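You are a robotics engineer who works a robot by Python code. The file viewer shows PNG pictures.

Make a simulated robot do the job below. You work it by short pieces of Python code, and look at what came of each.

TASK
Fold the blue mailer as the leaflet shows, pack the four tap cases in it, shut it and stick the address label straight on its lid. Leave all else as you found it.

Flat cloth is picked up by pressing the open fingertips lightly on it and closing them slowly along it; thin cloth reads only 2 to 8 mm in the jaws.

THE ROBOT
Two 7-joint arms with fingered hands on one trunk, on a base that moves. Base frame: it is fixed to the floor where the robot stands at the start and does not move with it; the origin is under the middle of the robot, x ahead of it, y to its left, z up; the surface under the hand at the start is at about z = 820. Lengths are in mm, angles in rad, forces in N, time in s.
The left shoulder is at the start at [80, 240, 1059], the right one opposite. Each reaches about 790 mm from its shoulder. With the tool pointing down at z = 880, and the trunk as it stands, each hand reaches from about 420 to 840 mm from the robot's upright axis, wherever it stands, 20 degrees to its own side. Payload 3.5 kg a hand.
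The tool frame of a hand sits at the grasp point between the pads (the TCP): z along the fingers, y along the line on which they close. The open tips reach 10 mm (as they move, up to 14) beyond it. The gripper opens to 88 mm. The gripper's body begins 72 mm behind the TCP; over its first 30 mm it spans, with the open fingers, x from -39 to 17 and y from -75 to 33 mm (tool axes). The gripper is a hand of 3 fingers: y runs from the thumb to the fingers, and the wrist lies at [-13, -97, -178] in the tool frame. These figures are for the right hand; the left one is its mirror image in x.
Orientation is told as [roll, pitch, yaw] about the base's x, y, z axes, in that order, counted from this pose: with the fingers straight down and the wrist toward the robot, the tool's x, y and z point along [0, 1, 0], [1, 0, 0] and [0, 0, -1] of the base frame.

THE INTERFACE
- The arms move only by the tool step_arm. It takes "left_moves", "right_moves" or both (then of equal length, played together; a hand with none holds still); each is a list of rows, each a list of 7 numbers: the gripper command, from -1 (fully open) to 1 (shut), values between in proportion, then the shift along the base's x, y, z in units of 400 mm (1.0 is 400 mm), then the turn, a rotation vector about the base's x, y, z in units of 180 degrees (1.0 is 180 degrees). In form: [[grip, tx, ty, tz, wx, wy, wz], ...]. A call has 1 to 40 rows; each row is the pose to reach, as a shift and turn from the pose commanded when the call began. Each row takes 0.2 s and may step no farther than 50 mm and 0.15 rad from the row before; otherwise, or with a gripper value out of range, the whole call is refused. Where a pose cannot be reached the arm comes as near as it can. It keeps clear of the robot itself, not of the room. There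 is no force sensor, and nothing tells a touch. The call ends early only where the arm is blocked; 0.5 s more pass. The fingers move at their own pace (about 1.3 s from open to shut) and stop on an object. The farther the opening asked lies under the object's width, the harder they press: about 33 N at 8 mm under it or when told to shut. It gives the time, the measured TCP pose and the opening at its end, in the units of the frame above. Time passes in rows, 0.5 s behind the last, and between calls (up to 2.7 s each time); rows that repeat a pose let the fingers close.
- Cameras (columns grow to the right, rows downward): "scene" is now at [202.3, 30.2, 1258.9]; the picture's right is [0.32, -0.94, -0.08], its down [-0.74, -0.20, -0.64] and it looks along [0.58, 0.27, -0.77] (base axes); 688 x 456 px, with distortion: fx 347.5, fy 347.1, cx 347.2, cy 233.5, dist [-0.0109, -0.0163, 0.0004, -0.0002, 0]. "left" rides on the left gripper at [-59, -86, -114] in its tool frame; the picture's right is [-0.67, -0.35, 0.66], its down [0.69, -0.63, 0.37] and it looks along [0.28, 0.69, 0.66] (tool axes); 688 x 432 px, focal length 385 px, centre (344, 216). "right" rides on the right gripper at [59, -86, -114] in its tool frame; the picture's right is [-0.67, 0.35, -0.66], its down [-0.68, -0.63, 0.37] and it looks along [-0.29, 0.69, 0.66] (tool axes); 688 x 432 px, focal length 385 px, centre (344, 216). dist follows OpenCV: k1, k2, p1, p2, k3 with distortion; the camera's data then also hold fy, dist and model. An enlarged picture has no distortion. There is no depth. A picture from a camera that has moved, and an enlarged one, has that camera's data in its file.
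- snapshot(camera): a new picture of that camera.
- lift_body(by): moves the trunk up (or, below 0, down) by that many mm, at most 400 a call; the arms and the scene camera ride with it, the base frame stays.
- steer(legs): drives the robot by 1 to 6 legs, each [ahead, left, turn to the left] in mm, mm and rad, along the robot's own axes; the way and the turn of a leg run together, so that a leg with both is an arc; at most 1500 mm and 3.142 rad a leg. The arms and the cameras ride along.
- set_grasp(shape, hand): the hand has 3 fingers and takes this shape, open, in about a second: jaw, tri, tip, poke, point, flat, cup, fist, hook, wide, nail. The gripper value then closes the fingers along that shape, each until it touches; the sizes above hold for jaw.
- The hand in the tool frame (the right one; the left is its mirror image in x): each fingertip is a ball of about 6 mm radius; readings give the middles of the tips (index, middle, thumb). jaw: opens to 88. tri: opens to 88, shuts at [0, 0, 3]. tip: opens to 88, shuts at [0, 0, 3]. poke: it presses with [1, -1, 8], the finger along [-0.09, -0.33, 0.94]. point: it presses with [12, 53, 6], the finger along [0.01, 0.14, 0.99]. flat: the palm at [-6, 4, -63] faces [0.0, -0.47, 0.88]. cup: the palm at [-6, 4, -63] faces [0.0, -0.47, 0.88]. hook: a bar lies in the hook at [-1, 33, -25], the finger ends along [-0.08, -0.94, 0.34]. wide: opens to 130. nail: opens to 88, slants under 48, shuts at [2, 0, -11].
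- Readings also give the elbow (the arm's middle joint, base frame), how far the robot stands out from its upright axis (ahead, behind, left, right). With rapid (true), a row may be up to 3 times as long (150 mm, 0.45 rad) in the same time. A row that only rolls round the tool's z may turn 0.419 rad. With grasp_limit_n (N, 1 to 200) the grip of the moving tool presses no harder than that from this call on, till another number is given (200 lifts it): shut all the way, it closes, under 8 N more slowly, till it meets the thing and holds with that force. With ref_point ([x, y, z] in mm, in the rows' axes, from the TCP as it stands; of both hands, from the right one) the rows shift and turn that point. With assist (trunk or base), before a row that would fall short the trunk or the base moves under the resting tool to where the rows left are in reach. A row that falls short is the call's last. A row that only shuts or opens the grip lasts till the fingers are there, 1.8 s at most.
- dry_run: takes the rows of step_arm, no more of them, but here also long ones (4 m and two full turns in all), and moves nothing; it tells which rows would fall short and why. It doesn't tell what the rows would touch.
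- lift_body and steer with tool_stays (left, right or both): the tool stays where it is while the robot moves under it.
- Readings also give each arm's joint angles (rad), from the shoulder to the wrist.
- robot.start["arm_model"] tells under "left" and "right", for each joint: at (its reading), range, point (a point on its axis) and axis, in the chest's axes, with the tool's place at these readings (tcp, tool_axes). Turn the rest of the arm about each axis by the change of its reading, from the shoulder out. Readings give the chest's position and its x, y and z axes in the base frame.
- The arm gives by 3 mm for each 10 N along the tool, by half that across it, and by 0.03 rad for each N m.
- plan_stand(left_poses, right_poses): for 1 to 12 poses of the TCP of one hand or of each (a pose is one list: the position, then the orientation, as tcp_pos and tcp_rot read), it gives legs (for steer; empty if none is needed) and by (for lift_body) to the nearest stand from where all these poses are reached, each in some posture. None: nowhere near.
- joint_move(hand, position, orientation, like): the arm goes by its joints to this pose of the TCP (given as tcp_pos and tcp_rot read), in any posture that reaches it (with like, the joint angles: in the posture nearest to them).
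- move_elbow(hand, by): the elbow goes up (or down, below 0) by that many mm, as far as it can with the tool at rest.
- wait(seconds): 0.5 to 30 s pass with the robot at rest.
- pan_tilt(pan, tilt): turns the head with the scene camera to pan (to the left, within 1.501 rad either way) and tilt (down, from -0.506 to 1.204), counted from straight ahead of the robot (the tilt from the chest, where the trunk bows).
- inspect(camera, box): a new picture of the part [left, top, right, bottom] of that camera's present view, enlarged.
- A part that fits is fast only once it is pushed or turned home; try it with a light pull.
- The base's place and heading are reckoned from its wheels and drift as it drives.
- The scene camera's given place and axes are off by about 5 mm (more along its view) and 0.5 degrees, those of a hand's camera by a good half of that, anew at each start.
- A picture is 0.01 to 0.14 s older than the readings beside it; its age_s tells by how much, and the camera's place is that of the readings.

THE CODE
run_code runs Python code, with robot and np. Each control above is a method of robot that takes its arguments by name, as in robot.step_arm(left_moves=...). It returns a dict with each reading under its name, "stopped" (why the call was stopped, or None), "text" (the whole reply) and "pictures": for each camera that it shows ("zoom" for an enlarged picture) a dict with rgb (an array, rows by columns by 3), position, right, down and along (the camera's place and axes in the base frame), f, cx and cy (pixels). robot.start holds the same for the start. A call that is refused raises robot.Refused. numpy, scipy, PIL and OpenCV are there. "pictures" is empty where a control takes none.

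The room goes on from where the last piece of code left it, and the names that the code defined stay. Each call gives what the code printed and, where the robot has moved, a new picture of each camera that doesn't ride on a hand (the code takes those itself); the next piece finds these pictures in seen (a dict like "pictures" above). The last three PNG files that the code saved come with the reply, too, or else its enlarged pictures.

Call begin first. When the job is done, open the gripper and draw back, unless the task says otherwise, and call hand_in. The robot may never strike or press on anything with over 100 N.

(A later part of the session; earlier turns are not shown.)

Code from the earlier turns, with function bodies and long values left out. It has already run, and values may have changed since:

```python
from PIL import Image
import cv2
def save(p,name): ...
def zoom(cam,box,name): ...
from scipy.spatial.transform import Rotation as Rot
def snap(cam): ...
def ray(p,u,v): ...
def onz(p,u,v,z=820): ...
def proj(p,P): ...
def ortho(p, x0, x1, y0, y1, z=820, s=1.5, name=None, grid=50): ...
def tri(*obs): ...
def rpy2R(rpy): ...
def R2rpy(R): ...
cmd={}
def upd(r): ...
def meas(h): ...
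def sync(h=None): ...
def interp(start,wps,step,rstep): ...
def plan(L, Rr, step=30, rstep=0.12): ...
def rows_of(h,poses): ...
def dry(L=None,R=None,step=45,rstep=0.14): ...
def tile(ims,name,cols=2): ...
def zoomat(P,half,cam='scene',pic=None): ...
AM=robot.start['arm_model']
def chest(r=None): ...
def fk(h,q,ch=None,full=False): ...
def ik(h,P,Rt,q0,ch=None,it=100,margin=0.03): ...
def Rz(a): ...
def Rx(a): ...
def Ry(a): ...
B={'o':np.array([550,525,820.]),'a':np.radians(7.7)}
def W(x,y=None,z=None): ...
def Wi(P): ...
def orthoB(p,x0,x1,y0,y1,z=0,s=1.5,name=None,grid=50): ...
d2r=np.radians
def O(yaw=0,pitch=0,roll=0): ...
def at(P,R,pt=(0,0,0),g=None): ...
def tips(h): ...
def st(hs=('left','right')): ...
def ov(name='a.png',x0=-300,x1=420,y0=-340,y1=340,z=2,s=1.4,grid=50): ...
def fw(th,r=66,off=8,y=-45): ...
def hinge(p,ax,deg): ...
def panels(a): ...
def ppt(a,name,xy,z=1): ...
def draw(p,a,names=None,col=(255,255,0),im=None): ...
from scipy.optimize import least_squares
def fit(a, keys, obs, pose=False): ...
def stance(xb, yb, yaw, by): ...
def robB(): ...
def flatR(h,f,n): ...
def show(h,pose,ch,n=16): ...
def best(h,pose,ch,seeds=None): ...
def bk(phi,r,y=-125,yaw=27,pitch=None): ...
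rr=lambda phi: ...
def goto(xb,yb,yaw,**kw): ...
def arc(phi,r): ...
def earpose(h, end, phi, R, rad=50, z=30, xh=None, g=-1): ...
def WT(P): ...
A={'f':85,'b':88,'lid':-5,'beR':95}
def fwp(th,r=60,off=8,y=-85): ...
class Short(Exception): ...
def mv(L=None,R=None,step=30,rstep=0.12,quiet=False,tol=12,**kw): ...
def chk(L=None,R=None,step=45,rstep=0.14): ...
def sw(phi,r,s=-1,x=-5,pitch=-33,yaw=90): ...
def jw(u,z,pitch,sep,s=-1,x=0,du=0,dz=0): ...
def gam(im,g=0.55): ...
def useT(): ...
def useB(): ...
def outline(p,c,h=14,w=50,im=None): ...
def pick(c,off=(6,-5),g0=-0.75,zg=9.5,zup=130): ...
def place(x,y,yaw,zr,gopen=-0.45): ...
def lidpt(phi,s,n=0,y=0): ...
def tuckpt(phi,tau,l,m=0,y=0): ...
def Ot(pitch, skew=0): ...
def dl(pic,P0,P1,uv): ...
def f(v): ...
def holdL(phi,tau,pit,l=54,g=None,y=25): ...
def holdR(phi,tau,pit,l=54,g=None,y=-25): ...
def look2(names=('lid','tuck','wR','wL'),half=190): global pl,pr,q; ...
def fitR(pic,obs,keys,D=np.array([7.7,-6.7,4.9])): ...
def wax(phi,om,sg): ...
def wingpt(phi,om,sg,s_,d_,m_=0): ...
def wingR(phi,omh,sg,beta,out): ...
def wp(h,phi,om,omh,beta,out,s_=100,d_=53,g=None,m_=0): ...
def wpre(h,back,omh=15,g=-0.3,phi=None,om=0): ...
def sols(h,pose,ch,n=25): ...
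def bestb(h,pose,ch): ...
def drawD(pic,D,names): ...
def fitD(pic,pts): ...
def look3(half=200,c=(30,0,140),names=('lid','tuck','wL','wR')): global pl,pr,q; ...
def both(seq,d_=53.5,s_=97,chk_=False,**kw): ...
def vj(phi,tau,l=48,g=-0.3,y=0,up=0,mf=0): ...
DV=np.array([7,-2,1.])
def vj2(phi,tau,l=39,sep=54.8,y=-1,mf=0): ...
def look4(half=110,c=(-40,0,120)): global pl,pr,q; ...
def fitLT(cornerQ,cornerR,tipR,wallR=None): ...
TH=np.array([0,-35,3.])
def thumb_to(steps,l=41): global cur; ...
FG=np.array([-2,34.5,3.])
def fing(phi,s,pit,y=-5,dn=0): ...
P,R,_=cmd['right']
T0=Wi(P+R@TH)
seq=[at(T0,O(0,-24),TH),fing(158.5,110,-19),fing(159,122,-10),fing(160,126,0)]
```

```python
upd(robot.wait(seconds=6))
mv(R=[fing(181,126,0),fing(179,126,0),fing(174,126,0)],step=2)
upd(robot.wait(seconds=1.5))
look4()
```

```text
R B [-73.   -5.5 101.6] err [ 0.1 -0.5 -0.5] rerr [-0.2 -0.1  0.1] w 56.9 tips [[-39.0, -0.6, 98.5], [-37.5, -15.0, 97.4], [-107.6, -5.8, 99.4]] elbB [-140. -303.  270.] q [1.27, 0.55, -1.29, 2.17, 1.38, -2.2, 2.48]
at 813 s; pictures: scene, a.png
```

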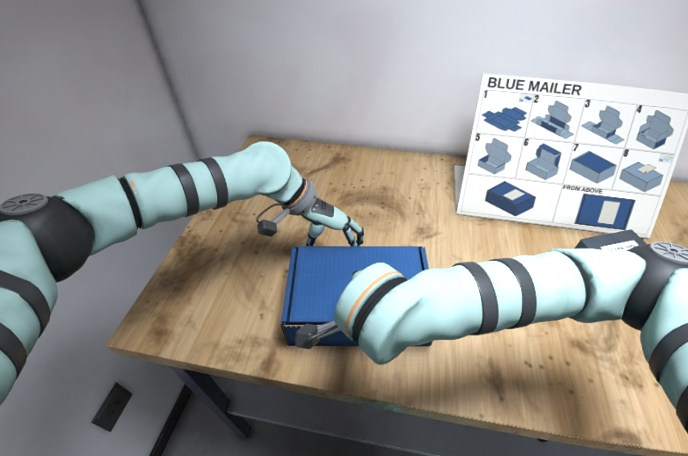

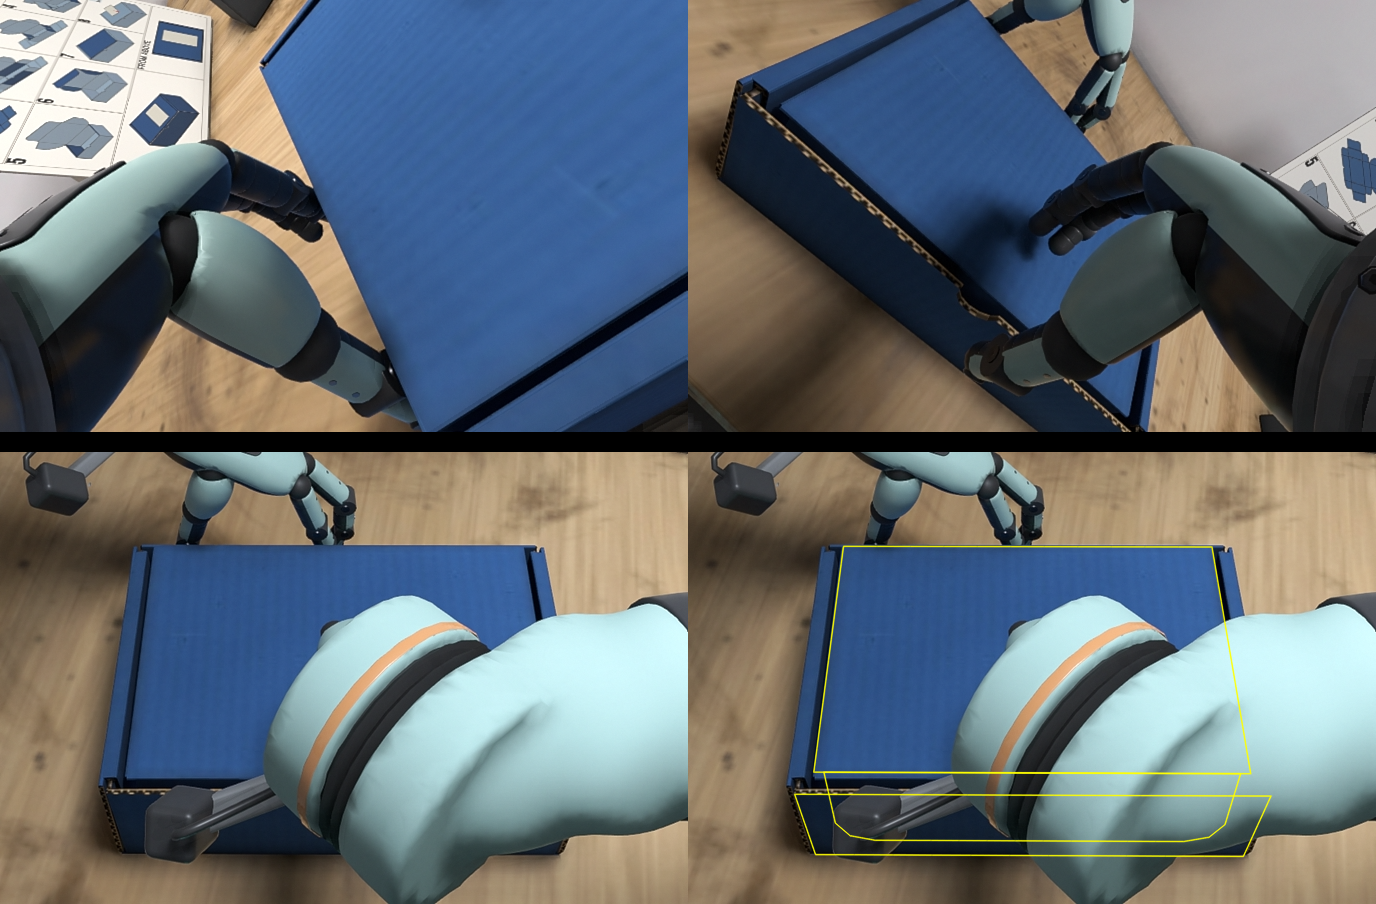

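```python
L1=[at([112,50,60],O(-87.7)),at([110,80,140],O(-87.7)),at([0,230,190],O(-75))]
R1=[at([-70,-20,160],O(0)),at([-80,-200,170],O(20,-10))]
chk(L=L1); chk(R=R1); mv(L=L1); mv(R=R1)
qb=zoomat(W([0,0,60]),110)
upd(robot.pan_tilt(pan=-0.65,tilt=0.6))
useT(); p=snap('scene'); zd=zoomat(W([110,-600,60]),75); z8=zoomat(W([240,-540,150]),45); za=zoomat(W([212,-535,50]),45); useB()
tile([qb['rgb'],zd['rgb'],z8['rgb'],za['rgb']],'a.png',2)
```

```text
right hand would fall short: row 7 (row 7: joint 4 at its end (1 is at the shoulder); short by 36.0 mm and 0.07 rad; another posture of the arm reaches the last pose; with assist the robot looks for a place from which the rows are in reach)
right fingertips at the last pose, as now bent (base frame): [[502.0, 211.0, 994.0], [512.0, 201.0, 993.0], [452.0, 165.0, 983.0]]
Traceback (most recent call last):
  File "code176", line 4, in <module>
    chk(L=L1); chk(R=R1); mv(L=L1); mv(R=R1)
               ~~~^^^^^^
  File "code75", line 6, in chk
    if 'every row is in reach' not in r['text']: print(r['text'][:600]); raise Short()
                                                                         ^^^^^^^^^^^^^
Short
at 813 s; pictures: scene
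```

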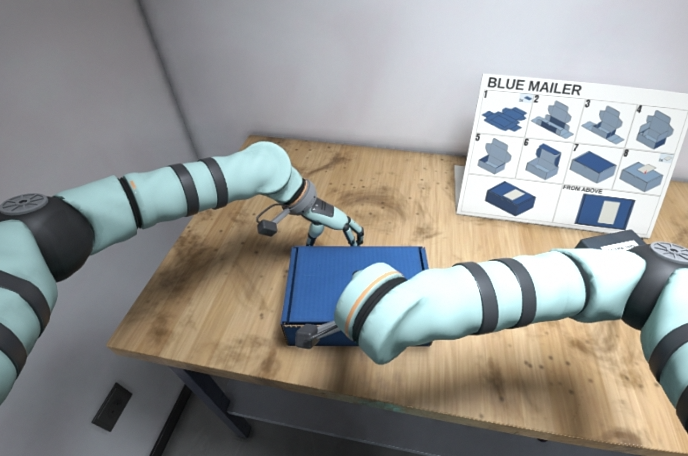

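```python
R1=[at([-55,-20,150],O(10)),at([-40,-200,140],O(50)),at([-130,-400,110],O(60))]
chk(R=R1); mv(L=L1); mv(R=R1)
qb=zoomat(W([0,0,60]),110)
upd(robot.pan_tilt(pan=-0.65,tilt=0.6))
useT(); p=snap('scene'); zd=zoomat(W([110,-600,60]),75); z8=zoomat(W([240,-540,150]),45); za=zoomat(W([212,-535,50]),45); useB()
tile([qb['rgb'],zd['rgb'],z8['rgb'],za['rgb']],'a.png',2)
```

```text
L B [ -0.1 228.2 190.4] err [-0.1 -1.8  0.4] rerr [ 0.2  0.1 -0. ] w 80.9 tips [[7.1, 183.5, 186.3], [22.0, 187.3, 186.6], [-12.2, 273.3, 188.4]] elbB [-237.  506.  409.] q [1.36, 1.48, -1.27, 1.93, 2.36, -1.03, -0.41]
R B [-128.1 -400.3  109.3] err [ 1.9 -0.3 -0.7] rerr [-0.1 -0.3 -0.1] w 57.3 tips [[-115.2, -368.5, 106.2], [-102.0, -374.5, 105.1], [-145.3, -430.5, 107.2]] elbB [-409. -511.  446.] q [0.01, 1.95, -0.42, 1.95, 2.78, -0.76, -1.22]
at 822 s; pictures: scene, a.png
```

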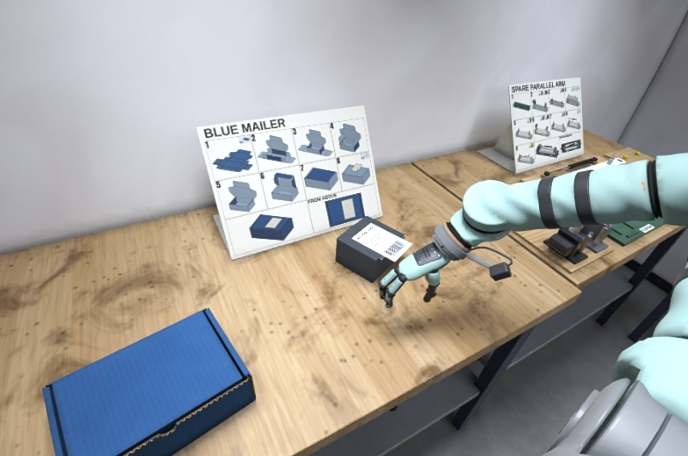

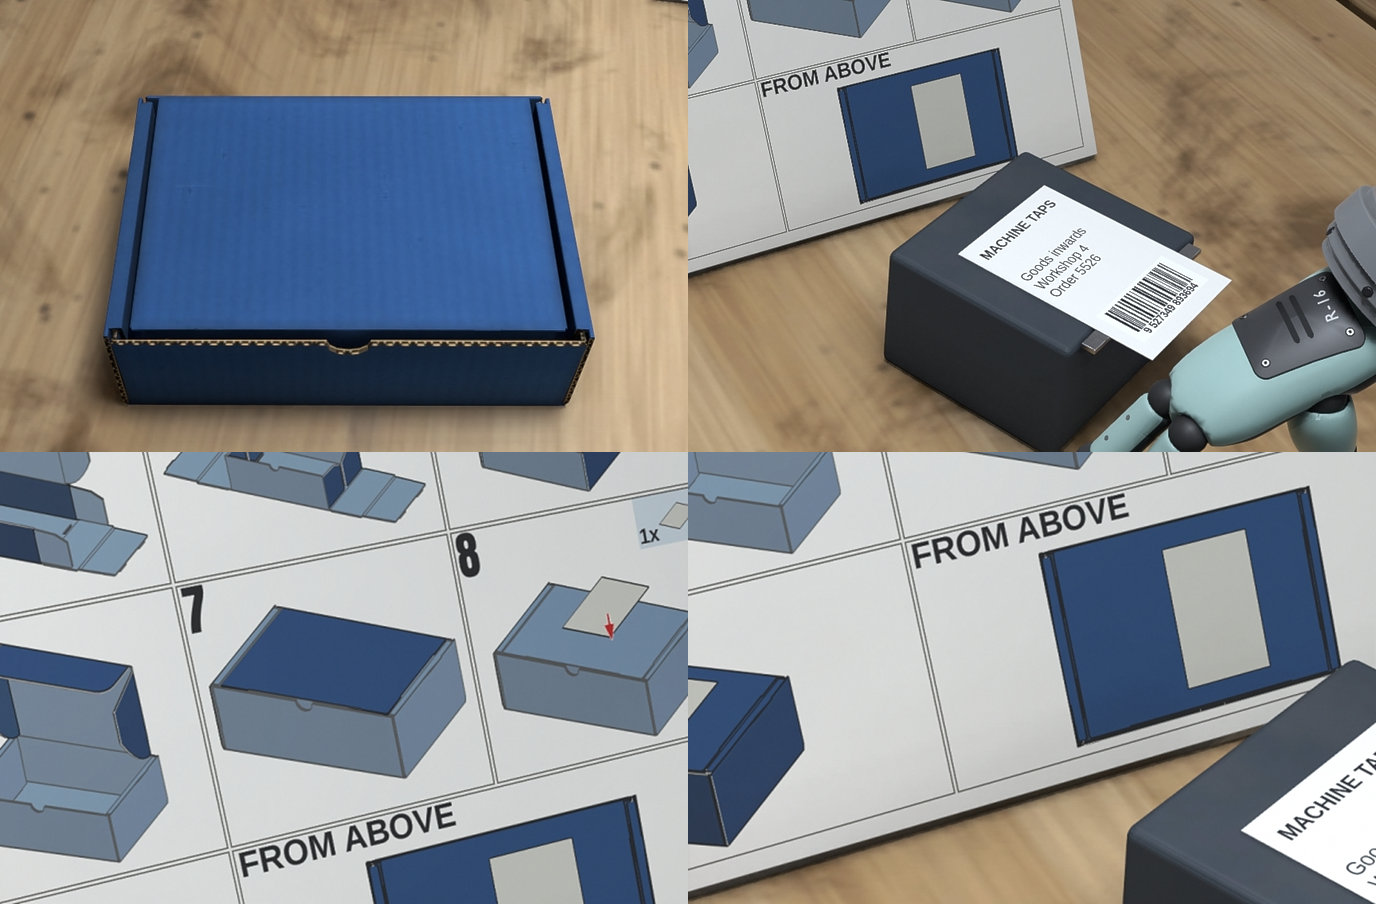

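```python
Hm=cv2.getPerspectiveTransform(np.float32([[1040,553],[1309,487],[1341,676],[1078,746]]),np.float32([[78,120.5],[78,-120.5],[-78,-120.5],[-78,120.5]]))
print(cv2.perspectiveTransform(np.float32([[[1163,550],[1245,529],[1270,665],[1189,688]]]),Hm)[0].round(1))
ZD1=zd
useT()
R1=[at([-60,-600,190],O(30,-5)),at([-20,-700,200],O(0,-10))]
chk(R=R1); mv(R=R1)
pr=snap('right'); zd=zoomat(W([90,-610,70]),75)
tile([pr['rgb'],zd['rgb']],'a.png',2)
```

```text
[[ 57.1  16.3]
 [ 57.6 -57.9]
 [-54.2 -58.8]
 [-55.5  15.8]]
R B [ -19.2 -700.   197.5] err [ 0.8 -0.  -2.5] rerr [ 0.1 -0.  -0. ] w 57.3 tips [[14.8, -695.1, 200.4], [16.4, -709.5, 199.4], [-53.0, -700.2, 189.4]] elbB [-397. -674.  501.] q [0.26, 2.15, -0.76, 1.74, 2.4, -0.2, -0.18]
at 825 s; pictures: scene, a.png
```

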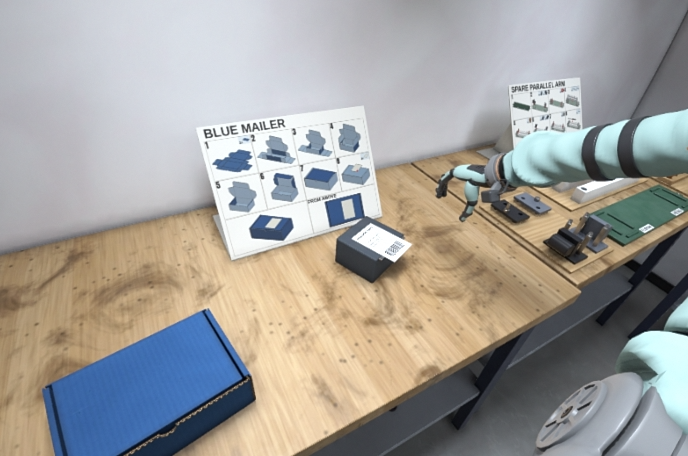

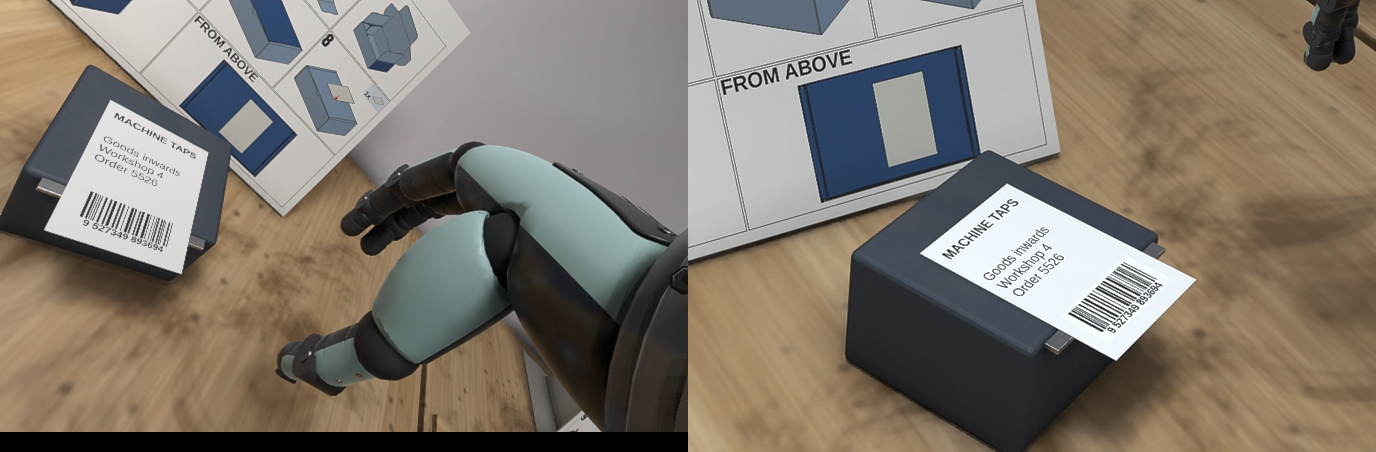

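```python
hr=[(110,99),(208,153),(182,274),(44,229)]; hs=[(233,252),(318,184),(508,280),(428,361)]
def tri2(p1,uv1,p2,uv2):
    f=lambda X:np.r_[(proj(p1,X)[0]-uv1)/p1['f'],(proj(p2,X)[0]-uv2)/p2['f']]*500
    s=least_squares(f,W([80,-600,80])); return Wi(s.x),s.fun
LC=[]
for a,b in zip(hr,hs):
    X,e=tri2(pr,a,zd,b); LC.append(X); print(X.round(1),e.round(1))
LC=np.array(LC); print([np.linalg.norm(LC[i]-LC[(i+1)%4]).round(1) for i in range(4)])
for nm,a,b in (('top back-left',(90,66),(851-688,254)),('bar left',(36,190),(1055-688,352)),('bar right',(203,251),(1165-688,250))):
    print(nm,*[v.round(1) for v in tri2(pr,a,zd,b)])
print('foot',Wi(onz(zd,846-688,358,821.7)).round(),Wi(onz(zd,1012-688,451,821.7)).round(),Wi(onz(pr,172,280,821.7)).round(),Wi(onz(pr,0,230,821.7)).round())
z=robot.inspect(camera='right',box=[0,50,260,300])['pictures']['zoom']; save(z,'a.png')
```

```text
[ 103.7 -549.5   71.8] [-0.8  0.9 -1.  -3.3]
[ 137.  -619.9   69.2] [-0.9  0.9 -0.7 -3.2]
[  35.  -668.1   65. ] [-0.5  0.9 -1.7 -2.8]
[   1.4 -595.9   67.5] [-0.4  0.9 -2.  -2.9]
[np.float64(77.9), np.float64(112.9), np.float64(79.7), np.float64(112.4)]
top back-left [ 121.  -520.1   66. ] [-0.7  0.7 -0.8 -2.7]
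bar left [  18.9 -575.4   63.9] [-0.3  0.5 -1.1 -1.8]
bar right [  61.6 -669.2   63.6] [-0.5  0.8 -1.3 -2.7]
foot [ 109. -516.    0.] [  17. -561.    0.] [  70. -672.    0.] [  21. -568.    0.]
at 825 s; pictures: a.png
```

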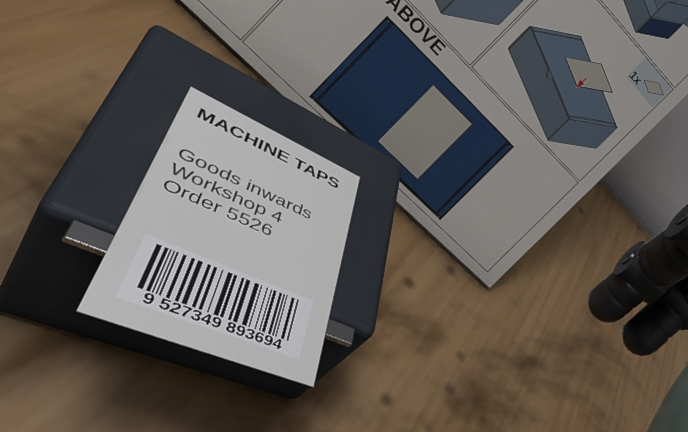

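```python
PR1=pr; HR1=hr
def Rb(yaw,p=0,roll=0):
    a=B['a']+d2r(yaw); p=d2r(p)
    z=np.array([np.cos(a)*np.cos(p),np.sin(a)*np.cos(p),-np.sin(p)]); y=np.array([-np.sin(p)*np.cos(a),-np.sin(p)*np.sin(a),-np.cos(p)])
    return np.c_[np.cross(y,z),y,z]@Rz(d2r(roll))
ch=chest()
poses=[('disp',at([29,-627,72],Rb(24.5,0))),('pre',at([-30,-654,85],Rb(24.5,0))),('disp10',at([29,-627,72],Rb(24.5,10)))]
useB(); poses+=[('lid20',at([-40,-21,115],Rb(0,20))),('lid10',at([-40,-21,100],Rb(0,10))),('mid',at([-60,-300,160],Rb(10,15)))]; useT()
for nm,pose in poses:
    print(nm); seenb=set()
    for s_ in sols('right',pose,ch,14):
        k=(np.sign(s_[1][5]),np.sign(s_[1][6]))
        if k not in seenb: seenb.add(k); print('  ',s_)
```

```text
disp
   (0.94, [-0.01, 1.42, -0.33, 1.58, -1.13, 0.32, -0.89], [-395.0, -714.0, 295.0])
   (0.61, [1.16, 1.66, -1.96, 1.6, -1.85, -0.4, 0.57], [-316.0, -691.0, 395.0])
pre
   (0.82, [-0.29, 0.97, 0.37, 1.7, -1.81, 0.89, -0.92], [-482.0, -683.0, 198.0])
   (0.75, [0.21, 1.81, -0.99, 1.72, -2.08, -0.38, 0.69], [-381.0, -712.0, 403.0])
disp10
   (0.92, [-0.01, 1.28, -0.08, 1.59, -1.8, 0.77, -0.59], [-400.0, -706.0, 262.0])
   (0.48, [1.36, 0.24, 2.09, 1.62, 0.17, -2.09, 1.85], [-154.0, -403.0, 263.0])
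lid20
   (0.4, [1.01, 0.4, -1.1, 2.12, 1.37, -2.42, -0.75], [-191.0, -430.0, 191.0])
   (0.3, [0.86, 0.31, -0.97, 2.11, 2.39, 2.56, 0.24], [-223.0, -420.0, 150.0])
   (0.1, [2.61, -0.08, -2.46, 2.09, 0.93, -0.5, 0.05], [-301.0, -199.0, 546.0])
   (0.04, [2.71, -0.2, -2.52, 2.09, -2.68, 0.38, -2.97], [-337.0, -173.0, 539.0])
lid10
   (0.39, [1.87, 0.37, -1.99, 2.13, 1.19, -1.63, -0.25], [-147.0, -342.0, 416.0])
   (0.38, [0.35, -0.02, -0.77, 2.11, 1.99, 2.16, -0.07], [-373.0, -377.0, 64.0])
   (0.37, [0.97, 0.42, -1.24, 2.13, 2.49, 2.31, 0.68], [-199.0, -438.0, 180.0])
mid
   (0.04, [0.09, 1.1, -0.02, 2.47, -2.79, 1.64, 0.14], [-385.0, -683.0, 214.0])
   (0.04, [0.09, 0.88, 0.07, 2.47, 1.38, -1.86, -2.08], [-391.0, -649.0, 162.0])
   (0.03, [0.23, 0.18, 0.34, 2.48, 2.5, 2.63, -1.24], [-381.0, -470.0, 63.0])
at 825 s; pictures: none, as the robot has not moved
```

```python
def bestc(pose,ch):
    rg=np.array(AM['right']['range']); b=(-1,None,None)
    for q3,q2 in ((0.2,0.5),(-0.3,0.7),(-0.9,0.7),(-1.4,0.7)):
        q,ok=ik('right',pose[0],pose[1],[0.5-0.6*q3,q2,q3,1.7,1.6,-1.6,-2.0],ch,it=40)
        if ok and q[5]<0 and q[6]<0.5:
            m=np.minimum(q-rg[:,0],rg[:,1]-q).min(); el=Wi(fk('right',q,ch,True)[2][3])
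            if m>b[0] and el[2]>110: b=(round(float(m),2),q.round(1).tolist(),el.round().tolist())
    return b
print(robB())
for sk in (0,20,35):
    for y,yaw in ((-190,8.7),(-330,0),(-430,0),(-430,8.7)):
        print(sk,y,yaw,bestc(at([29,-627,72],Rb(24.5+sk,0)),stance(-540,y,yaw,100)))
useB()
for sk in (0,20,35):
    for y in (13,100):
        print('lid',sk,y,bestc(at([-40,-21,110],Rb(0,16)@Ry(d2r(-sk))),stance(-467-0.19*(y-13),y,-2,100)))
print(Rb(0,0)@Ry(d2r(-20))@[0,0,1],Rb(20,0)@[0,0,1])
useT()
```

```text
[-536.9 -191.3    8.7]
0 -190 8.7 (-1, None, None)
0 -330 0 (0.72, [0.7, 1.3, -1.1, 1.8, 0.7, -0.4, -2.2], [-356.0, -834.0, 289.0])
0 -430 0 (0.65, [0.5, 0.9, -0.7, 1.9, 0.7, -0.9, -2.3], [-354.0, -879.0, 183.0])
0 -430 8.7 (0.53, [0.3, 1.1, -0.6, 2.0, 0.6, -0.8, -2.2], [-334.0, -896.0, 210.0])
20 -190 8.7 (-1, None, None)
20 -330 0 (-1, None, None)
20 -430 0 (0.03, [1.0, 1.2, -1.3, 1.7, 1.3, -0.2, -3.0], [-304.0, -906.0, 300.0])
20 -430 8.7 (0.41, [0.8, 1.4, -1.2, 1.9, 0.9, -0.2, -2.6], [-288.0, -911.0, 316.0])
35 -190 8.7 (-1, None, None)
35 -330 0 (-1, None, None)
35 -430 0 (-1, None, None)
35 -430 8.7 (-1, None, None)
lid 0 13 (0.39, [1.1, 0.4, -1.2, 2.1, 1.3, -2.3, -0.7], [-161.0, -292.0, 212.0])
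lid 0 100 (0.26, [0.7, 0.5, -0.8, 2.3, 1.1, -2.3, -1.2], [-262.0, -262.0, 142.0])
lid 20 13 (0.27, [0.7, 0.4, -0.9, 2.2, 1.0, -2.0, -1.5], [-244.0, -322.0, 130.0])
lid 20 100 (0.21, [0.5, 0.7, -0.6, 2.3, 1.0, -1.8, -1.8], [-304.0, -303.0, 139.0])
lid 35 13 (0.27, [0.6, 0.5, -0.7, 2.2, 1.1, -1.7, -2.0], [-273.0, -346.0, 121.0])
lid 35 100 (0.25, [0.4, 0.7, -0.5, 2.3, 1.2, -1.6, -2.3], [-332.0, -314.0, 132.0])
[0.8 0.6 0. ] [0.8 0.6 0. ]
at 825 s; pictures: none, as the robot has not moved
```

```python
R1=[at([-30,-540,200],O(50,-5))]
chk(R=R1); mv(R=R1)
r=goto(-548,-375,0); st()
upd(robot.pan_tilt(pan=-0.25,tilt=0.65))
```

```text
R B [ -27.7 -539.9  199.5] err [ 2.3  0.1 -0.5] rerr [-0.2 -0.   0. ] w 57.3 tips [[-9.5, -510.6, 199.3], [2.5, -518.7, 198.2], [-49.6, -566.4, 194.5]] elbB [-369. -698.  440.] q [0.69, 1.88, -0.79, 1.79, 2.59, -0.84, -0.62]
rob [-548.1 -378.6    0.1] None
L B [ -92.  -143.6  192.1] err [0. 0. 0.] rerr [0. 0. 0.] w 80.9 tips [[-82.9, -188.0, 188.0], [-68.2, -183.5, 188.3], [-106.1, -99.1, 190.1]] elbB [-340.  128.  409.] q [1.36, 1.48, -1.27, 1.93, 2.35, -1.03, -0.41]
R B [ -97.3 -795.8  199.2] err [0. 0. 0.] rerr [0. 0. 0.] w 57.3 tips [[-75.0, -769.5, 199.1], [-64.3, -779.3, 198.0], [-123.0, -818.7, 194.1]] elbB [-453. -897.  439.] q [0.69, 1.88, -0.79, 1.79, 2.59, -0.84, -0.62]
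at 830 s; pictures: scene
```

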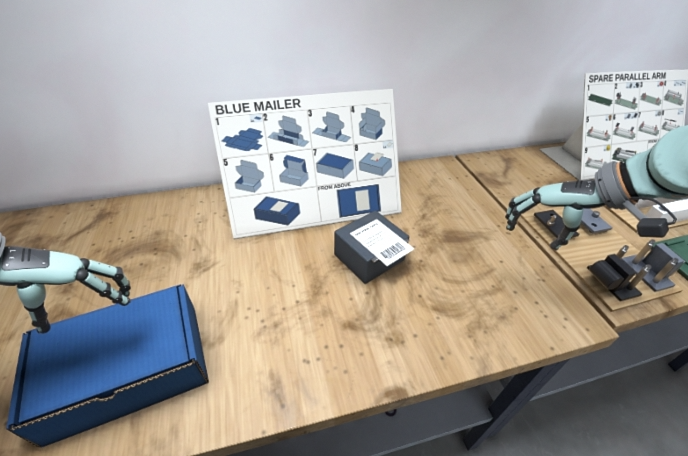

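```python
R1=[at([-40,-670,200],Rb(-10,80,90)),at([-10,-660,190],Rb(15,45,70)),at([-10,-650,160],Rb(24.5,20,30)),at([-20,-650,125],Rb(24.5,5,0),g=0.1)]
chk(R=R1+[at([-20,-650,75],Rb(24.5,0,0)),at([29,-627,72],Rb(24.5,0,0))])
mv(R=R1)
pr=snap('right'); zd=zoomat(W([50,-620,80]),90)
tile([pr['rgb'],zd['rgb']],'a.png',2)
```

```text
R B [ -20.1 -648.9  125.6] err [-0.1  1.1  0.6] rerr [-0.2  0.1  0.1] w 40.1 tips [[-17.4, -652.8, 100.1], [-23.1, -640.2, 99.5], [-16.0, -647.4, 152.1]] elbB [-413. -875.  225.] q [0.35, 1.14, -0.38, 2.08, 1.13, -1.01, -2.49]
at 837 s; pictures: scene, a.png
```

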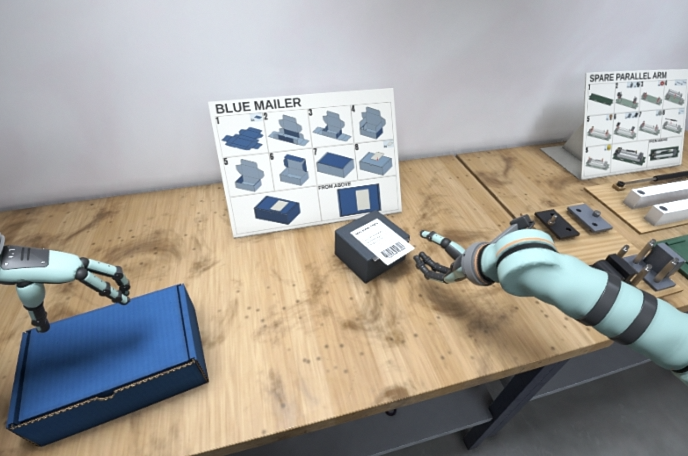

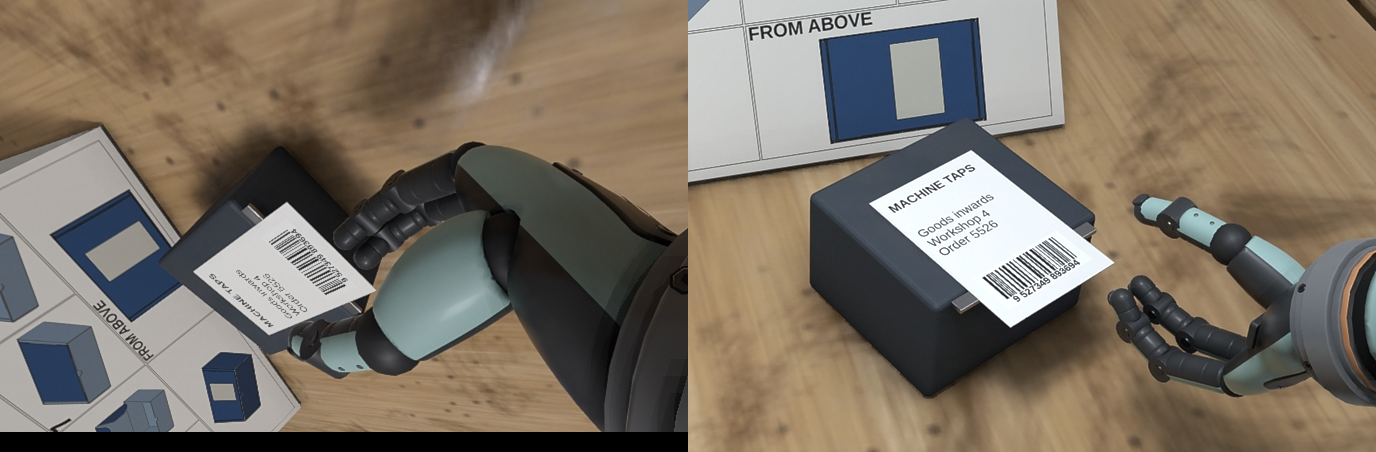

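```python
def refine(p,cs,half=5,skip=()):
    g=cv2.cvtColor(np.array(p['rgb']),cv2.COLOR_RGB2GRAY).astype(np.float32); cs=np.array(cs,float); Ls=[]
    from scipy.ndimage import map_coordinates
    c0=cs.mean(0)
    for i in range(4):
        a,b=cs[i],cs[(i+1)%4]; t=(b-a)/np.linalg.norm(b-a); n=np.array([-t[1],t[0]]); 
        if n@(a-c0)<0: n=-n
        pts=[]
        for f in np.linspace(0.08,0.92,25):
            m=a+(b-a)*f; ks=np.arange(-half,half+.01,0.25); X=m+ks[:,None]*n
            v=map_coordinates(g,[X[:,1],X[:,0]],order=1); d=-np.gradient(v); d=np.clip(d-0.4*d.max(),0,None)
            if v[:4].mean()-v[-4:].mean()>25: pts.append(m+n*(d@ks/d.sum()))
        if len(pts)<6: Ls.append((a,t)); continue
        vx,vy,x0,y0=cv2.fitLine(np.float32(pts),cv2.DIST_L1,0,0.01,0.01).ravel(); Ls.append((np.array([x0,y0]),np.array([vx,vy])))
    out=[]
    for i in range(4):
        (a,t),(b,u)=Ls[i-1],Ls[i]; k=np.linalg.solve(np.c_[t,-u],b-a); out.append(a+t*k[0])
    return np.array(out)
V1=(pr,refine(pr,[(263,341),(194,271),(287,202),(374,290)])); VS=(zd,refine(zd,[(869-688,201),(971-688,151),(1114-688,262),(1009-688,327)]))
print(V1[1],VS[1])
mv(R=[at([-25,-655,74],Rb(24.5,0,0),g=0.1)],step=15)
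pr=snap('right'); z=robot.inspect(camera='right',box=[120,180,420,420])['pictures']['zoom']
tile([pr['rgb'],z['rgb']],'a.png',2)
```

```text
[[268.2 334.8]
 [192.4 271.2]
 [286.6 201.3]
 [376.8 290.2]] [[180.3 203.1]
 [282.8 149.5]
 [426.2 262.3]
 [322.2 327.2]]
R B [ -25.2 -652.7   74.5] err [-0.2  2.3  0.5] rerr [-0.  -0.   0.3] w 40.1 tips [[-20.4, -655.6, 49.2], [-26.1, -643.1, 48.6], [-23.2, -652.3, 101.3]] elbB [-440. -862.  192.] q [0.22, 1.03, -0.39, 1.99, 0.92, -0.77, -2.63]
at 838 s; pictures: scene, a.png
```

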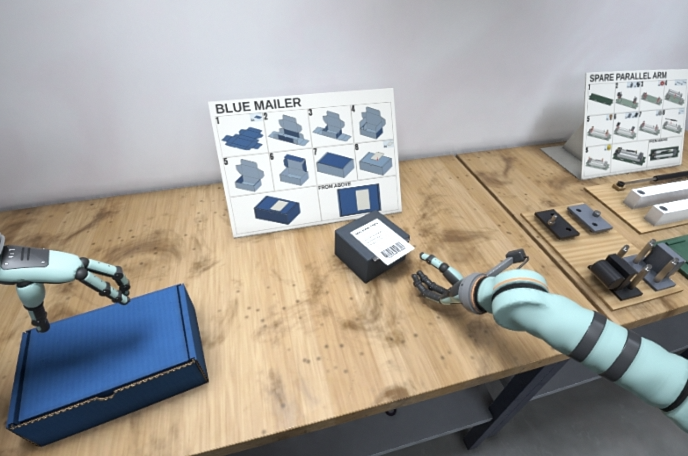

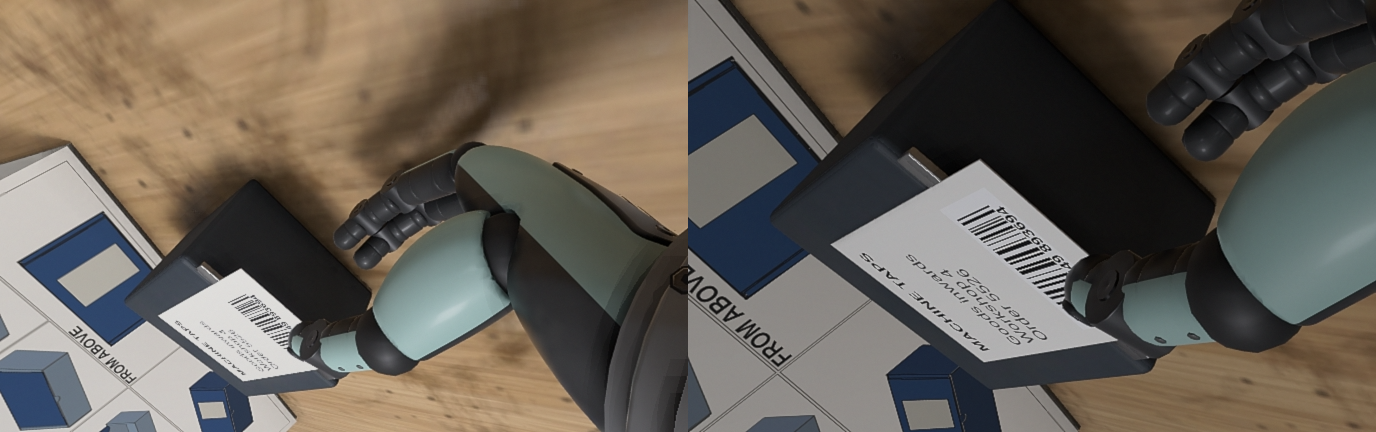

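```python
def rect(x,y,z,yaw,l,w): return np.array([[l/2,w/2,0],[l/2,-w/2,0],[-l/2,-w/2,0],[-l/2,w/2,0]])@Rz(d2r(yaw)).T+[x,y,z]
V2=(z,np.array([(988-688,372),(831-688,244),(980-688,159),(np.nan,np.nan)]))
V1=(V1[0],np.array([(264,341),(192.4,271.2),(286.6,201.3),(375,290)]))
def fitrect(views,fix=None):
    def f(v):
        X=W(rect(*v)); e=np.concatenate([((proj(p,X)-uv)*385/p['f']).ravel() for p,uv in views]); e=e[~np.isnan(e)]
        return np.r_[e,(v[4]-fix[0])*3,(v[5]-fix[1])*3] if fix else e
    s=least_squares(f,[70,-610,70,24,112,75]); print(s.x,'rms',np.sqrt((s.fun**2).mean()).round(2)); return s.x
a1=fitrect([V1,V2]); a2=fitrect([V1,V2],(112,75)); a3=fitrect([VS],(112,75))
a4=fitrect([VS,(zd if False else ZD1,np.array([(959-688,255),(1045-688,185),(1232-688,279),(1153-688,360)]))])
a5=fitrect([(PR1,np.array(HR1,float))],(112,75))
```

```text
[  59.  -597.4   71.    25.1  115.5   76. ] rms 2.43
[  56.6 -599.7   72.7   24.9  112.2   75. ] rms 2.36
[  55.6 -598.4   76.9   24.3  112.    75. ] rms 0.05
[  48.  -595.2   84.2   24.3  110.1   73.8] rms 0.19
[  62.4 -609.2   78.    24.1  112.    75. ] rms 0.27
at 838 s; pictures: none, as the robot has not moved
```

```python
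fitrect([(V1[0],np.array([(np.nan,np.nan),(192.4,271.2),(286.6,201.3),(375,290)]))],(112,75)); fitrect([V2],(112,75))
def height(p,foot,top):
    F=onz(p,*foot,821.7); s=least_squares(lambda h:proj(p,F+[0,0,h[0]])[0]-top,[70.]); print(Wi(F).round(1),s.x,s.fun)
height(VS[0],(810-688,287),(811-688,194)); height(VS[0],(931-688,400),(939-688,308))
height(z,(1006-688,-2),(873-688,138)); height(V1[0],(279,146),(228,199))
print('cam',Wi(z['position']))
for zz in (70,74,78): print(zz,Wi(onz(z,980-688,159,821.7+zz)).round(1),Wi(onz(V1[0],286.6,201.3,821.7+zz)).round(1))
```

```text
[  58.5 -598.9   70.2   24.5  112.    75. ] rms 0.35
[  51.2 -602.8   75.    25.2  111.9   75.1] rms 1.14
[ 107.9 -512.6    0. ] [74.5] [-0.7 -0. ]
[  11.5 -558.3    0. ] [74.] [1.6 0.2]
[  58.3 -661.     0. ] [70.] [3.3 3. ]
[  60.7 -661.3    0. ] [68.6] [1.4 1.3]
cam [-104.1 -753.2  161.2]
70 [  23.9 -655.1   70. ] [  22.8 -656.5   70. ]
74 [  18.3 -659.4   74. ] [  19.8 -658.8   74. ]
78 [  12.6 -663.7   78. ] [  16.7 -661.2   78. ]
at 838 s; pictures: none, as the robot has not moved
```

```python
YL=24.7; u=np.array([np.cos(d2r(YL)),np.sin(d2r(YL)),0]); G0=np.array([11.4,-622,73.])
mv(R=[at(G0-35*u,Rb(YL)),at(G0-10*u,Rb(YL),g=0.3),at(G0,Rb(YL))],step=8)
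mv(R=[(None,None,0.65)])
pr=snap('right'); z=robot.inspect(camera='right',box=[180,170,460,400])['pictures']['zoom']; zd=zoomat(W(G0),55)
tile([z['rgb'],zd['rgb']],'a.png',2)
```

```text
R B [  12.1 -619.8   74.1] err [0.7 2.2 1.1] rerr [-0.  -0.   0.1] w 29.6 tips [[17.4, -622.4, 53.5], [10.9, -610.3, 53.4], [14.6, -617.6, 96.0]] elbB [-401. -834.  171.] q [0.37, 0.92, -0.46, 1.89, 0.9, -0.85, -2.6]
R B [  11.9 -619.7   74.4] err [0.5 2.3 1.4] rerr [-0.  -0.   0.2] w 15.9 tips [[16.2, -622.8, 61.5], [11.2, -610.4, 61.4], [13.9, -619.6, 87.5]] elbB [-401. -834.  171.] q [0.37, 0.92, -0.46, 1.89, 0.9, -0.85, -2.6]
at 842 s; pictures: scene, a.png
```

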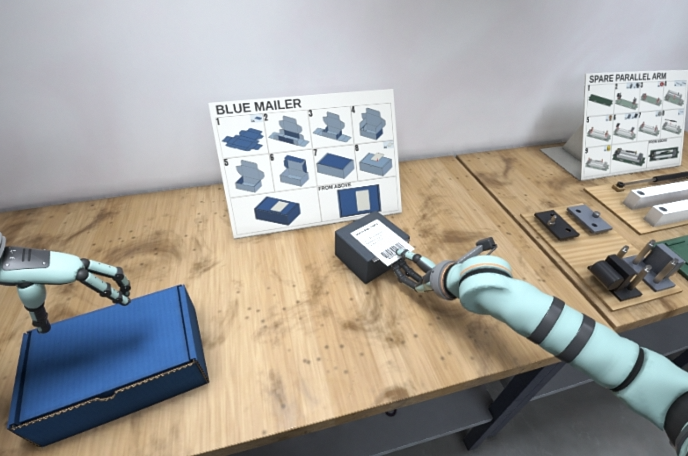

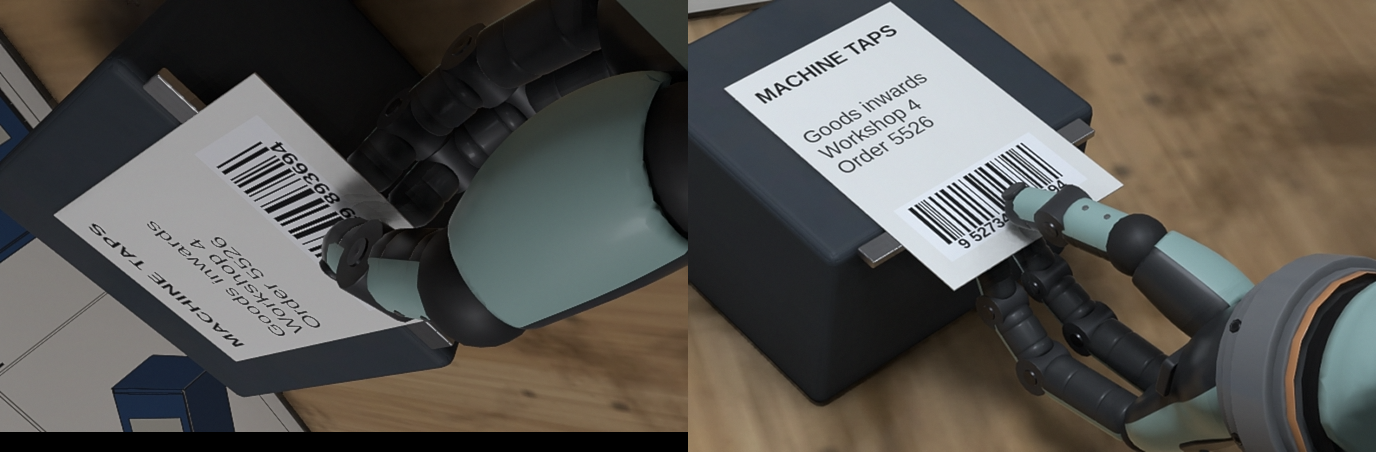

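```python
V3=(z,np.array([(237,361),(54,214),(255,72),(np.nan,np.nan)]))
a=fitrect([V3],(112,75)); a=fitrect([V2,V3,(V1[0],np.array([(np.nan,np.nan),(192.4,271.2),(286.6,201.3),(375,290)]))])
print('front mid',(np.array(a[:3])-a[4]/2*u).round(1))
DISP0=zd
```

```text
[  59.8 -598.6   70.1   24.7  112.    75. ] rms 0.12
[  55.6 -601.1   72.8   24.8  110.    74.3] rms 1.68
front mid [   5.6 -624.1   72.8]
at 842 s; pictures: none, as the robot has not moved
```

```python
G0=G0+[0.9,0.4,-1.5]
mv(R=[at(G0,Rb(YL))],quiet=True)
mv(R=[(None,None,1)],grasp_limit_n=7); upd(robot.wait(seconds=1.0)); st(['right'])
def lookL(P=None,half=70):
    global pr,z,zd
    pr=snap('right'); z=robot.inspect(camera='right',box=[150,150,470,410])['pictures']['zoom']; zd=zoomat(meas('right')[0] if P is None else W(P),half)
    tile([z['rgb'],zd['rgb']],'a.png',2)
lookL(G0+20*u)
```

```text
R B [  13.2 -619.7   72.1] err [0.9 1.9 0.6] rerr [-0.1 -0.1  0. ] w 0.0 tips [[18.0, -623.2, 69.3], [12.0, -610.5, 67.5], [15.0, -618.9, 78.1]] elbB [-402. -834.  176.] q [0.37, 0.91, -0.46, 1.88, 0.9, -0.84, -2.61]
R B [  13.  -619.7   72.2] err [0.7 1.9 0.7] rerr [-0.  -0.   0.1] w 0.0 tips [[17.9, -623.2, 69.4], [12.2, -610.7, 70.7], [14.8, -618.9, 78.2]] elbB [-402. -834.  176.] q [0.37, 0.91, -0.46, 1.88, 0.9, -0.84, -2.61]
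at 845 s; pictures: scene, a.png
```

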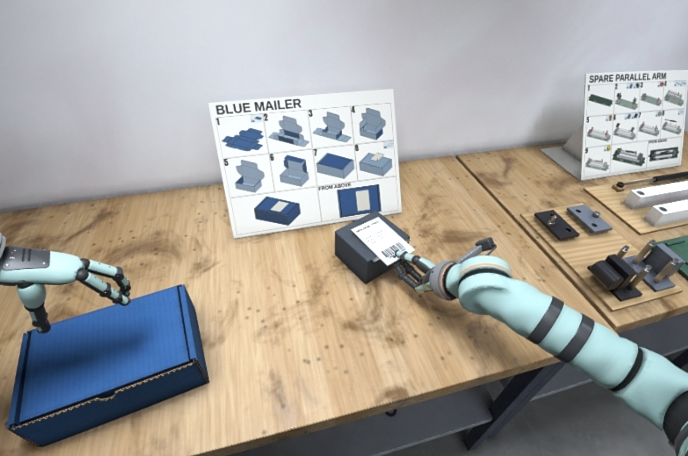

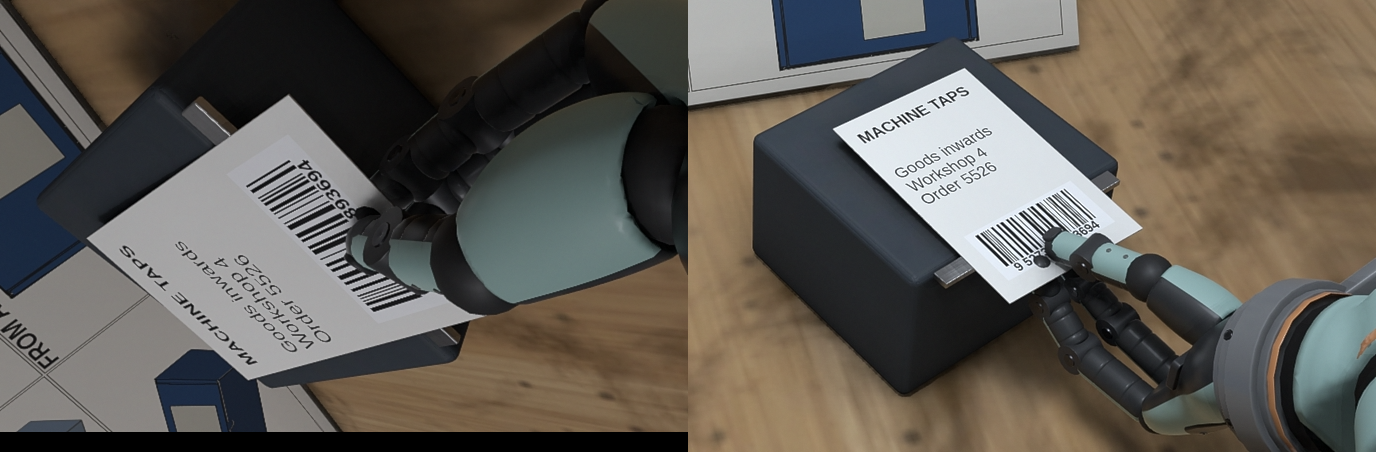

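```python
mv(R=[at(G0+[0,0,10],Rb(YL)),at(G0+[0,0,30]-10*u,Rb(YL))],step=4)
lookL(G0+[0,0,25]+25*u)
```

```text
R B [   4.5 -623.9  102.7] err [1.3 1.8 1.2] rerr [-0.1 -0.1 -0. ] w 0.0 tips [[10.3, -626.7, 98.5], [3.6, -615.0, 101.2], [6.2, -623.1, 108.7]] elbB [-404. -849.  189.] q [0.36, 0.97, -0.42, 1.97, 0.96, -0.92, -2.56]
at 847 s; pictures: scene, a.png
```

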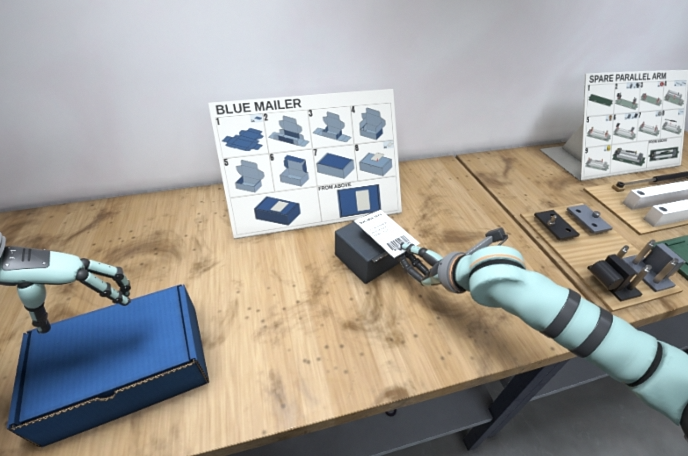

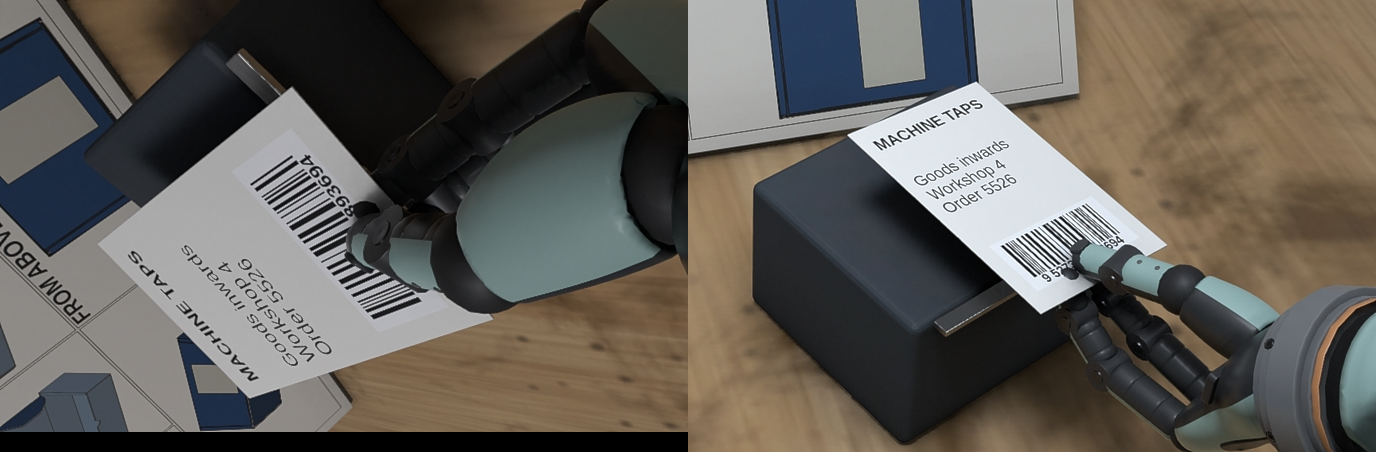

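```python
LL,LW=110.,74.
LO=np.array([[LL/2,LW/2,0],[LL/2,-LW/2,0],[-LL/2,-LW/2,0],[-LL/2,LW/2,0]])
def fitlab(views,c0,yaw0=0,pit0=0):
    def f(v):
        X=W(LO@Rot.from_euler('ZYX',v[3:],degrees=True).as_matrix().T+v[:3]); e=np.concatenate([((proj(p,X)-uv)*385/p['f']).ravel() for p,uv in views]); return e[~np.isnan(e)]
    s=least_squares(f,[*c0,yaw0,pit0,0]); print('c',s.x[:3].round(1),'yaw,pitch,roll',s.x[3:].round(1),'rms',np.sqrt((s.fun**2).mean()).round(2))
    return W(s.x[:3]),Rz(B['a'])@Rot.from_euler('ZYX',s.x[3:],degrees=True).as_matrix()
def intool(c,Rl):
    P,R=meas('right')[:2]; return R.T@(c-P),R.T@Rl
Vh=(z,refine(z,[(250,397),(98,245),(292,87),(493,317)],half=3)); Vs=(zd,refine(zd,[(848-688,135),(978-688,82),(1167-688,244),(1041-688,314)],half=3))
print(Vh[1],Vs[1])
h=fitlab([Vh],[50,-600,108],24); s_=fitlab([Vs],[50,-600,108],24)
print(intool(*h))
```

```text
[[248.9 397.9]
 [ 96.8 243.4]
 [291.2  85.9]
 [494.  318.4]] [[158.4 134.6]
 [287.8  81.1]
 [478.8 244.5]
 [352.3 313.8]]
c [  47.9 -604.6  105.6] yaw,pitch,roll [25.9 -6.   8. ] rms 0.24
c [  39.  -598.6  116.7] yaw,pitch,roll [25.7 -6.1  8.1] rms 0.02
(array([ 0.6, -2.9, 47.6]), array([[-0. , -1. ,  0.1],
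       [-0.1, -0.1, -1. ],
       [ 1. , -0. , -0.1]]))
at 847 s; pictures: none, as the robot has not moved
```

```python
LT=intool(*h)
mv(R=[at([-5,-620,150],Rb(22,8))],step=12)
r=goto(-545,-190,8.7); st()
useB(); print(robB())
upd(robot.pan_tilt(pan=-0.15,tilt=0.75))
```

```text
R B [  -3.9 -619.3  151.5] err [1.1 0.7 1.5] rerr [-0.2 -0.   0.2] w 0.0 tips [[1.3, -622.5, 146.8], [-4.5, -610.3, 149.6], [-1.4, -618.2, 157.2]] elbB [-373. -856.  223.] q [0.52, 1.07, -0.43, 2.09, 1.18, -1.26, -2.3]
rob [-541.1 -185.8    8.7] None
L B [-127.6  114.2  189.6] err [0. 0. 0.] rerr [0. 0. 0.] w 80.9 tips [[-111.8, 71.8, 185.5], [-97.9, 78.5, 185.8], [-148.3, 156.1, 187.6]] elbB [-413.  338.  410.] q [1.36, 1.48, -1.27, 1.93, 2.35, -1.03, -0.41]
R B [  30.3 -344.2  151.3] err [0. 0. 0.] rerr [0. 0. 0.] w 0.0 tips [[35.6, -348.2, 147.2], [28.3, -335.5, 149.4], [32.6, -342.8, 157.0]] elbB [-300. -635.  226.] q [0.52, 1.07, -0.43, 2.09, 1.18, -1.26, -2.3]
[-469.3   21.9   -2.4]
at 852 s; pictures: scene
```

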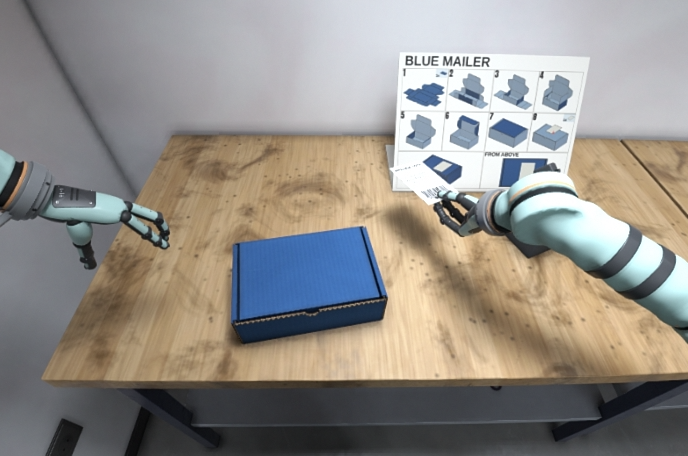

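```python
print(cmd['right'][2],cmd['left'][2])
upd(robot.pan_tilt(pan=0.0,tilt=0.8))
A.update(lid=181.5-87.7,tuck=86,wL=90,wR=90)
qb=zoomat(W([0,0,60]),105)
Image.fromarray(cv2.resize(draw(qb,A,['f','lid']),None,fx=2,fy=2)).save('a.png')
```

```text
1.0 -0.8
at 853 s; pictures: scene, a.png
```

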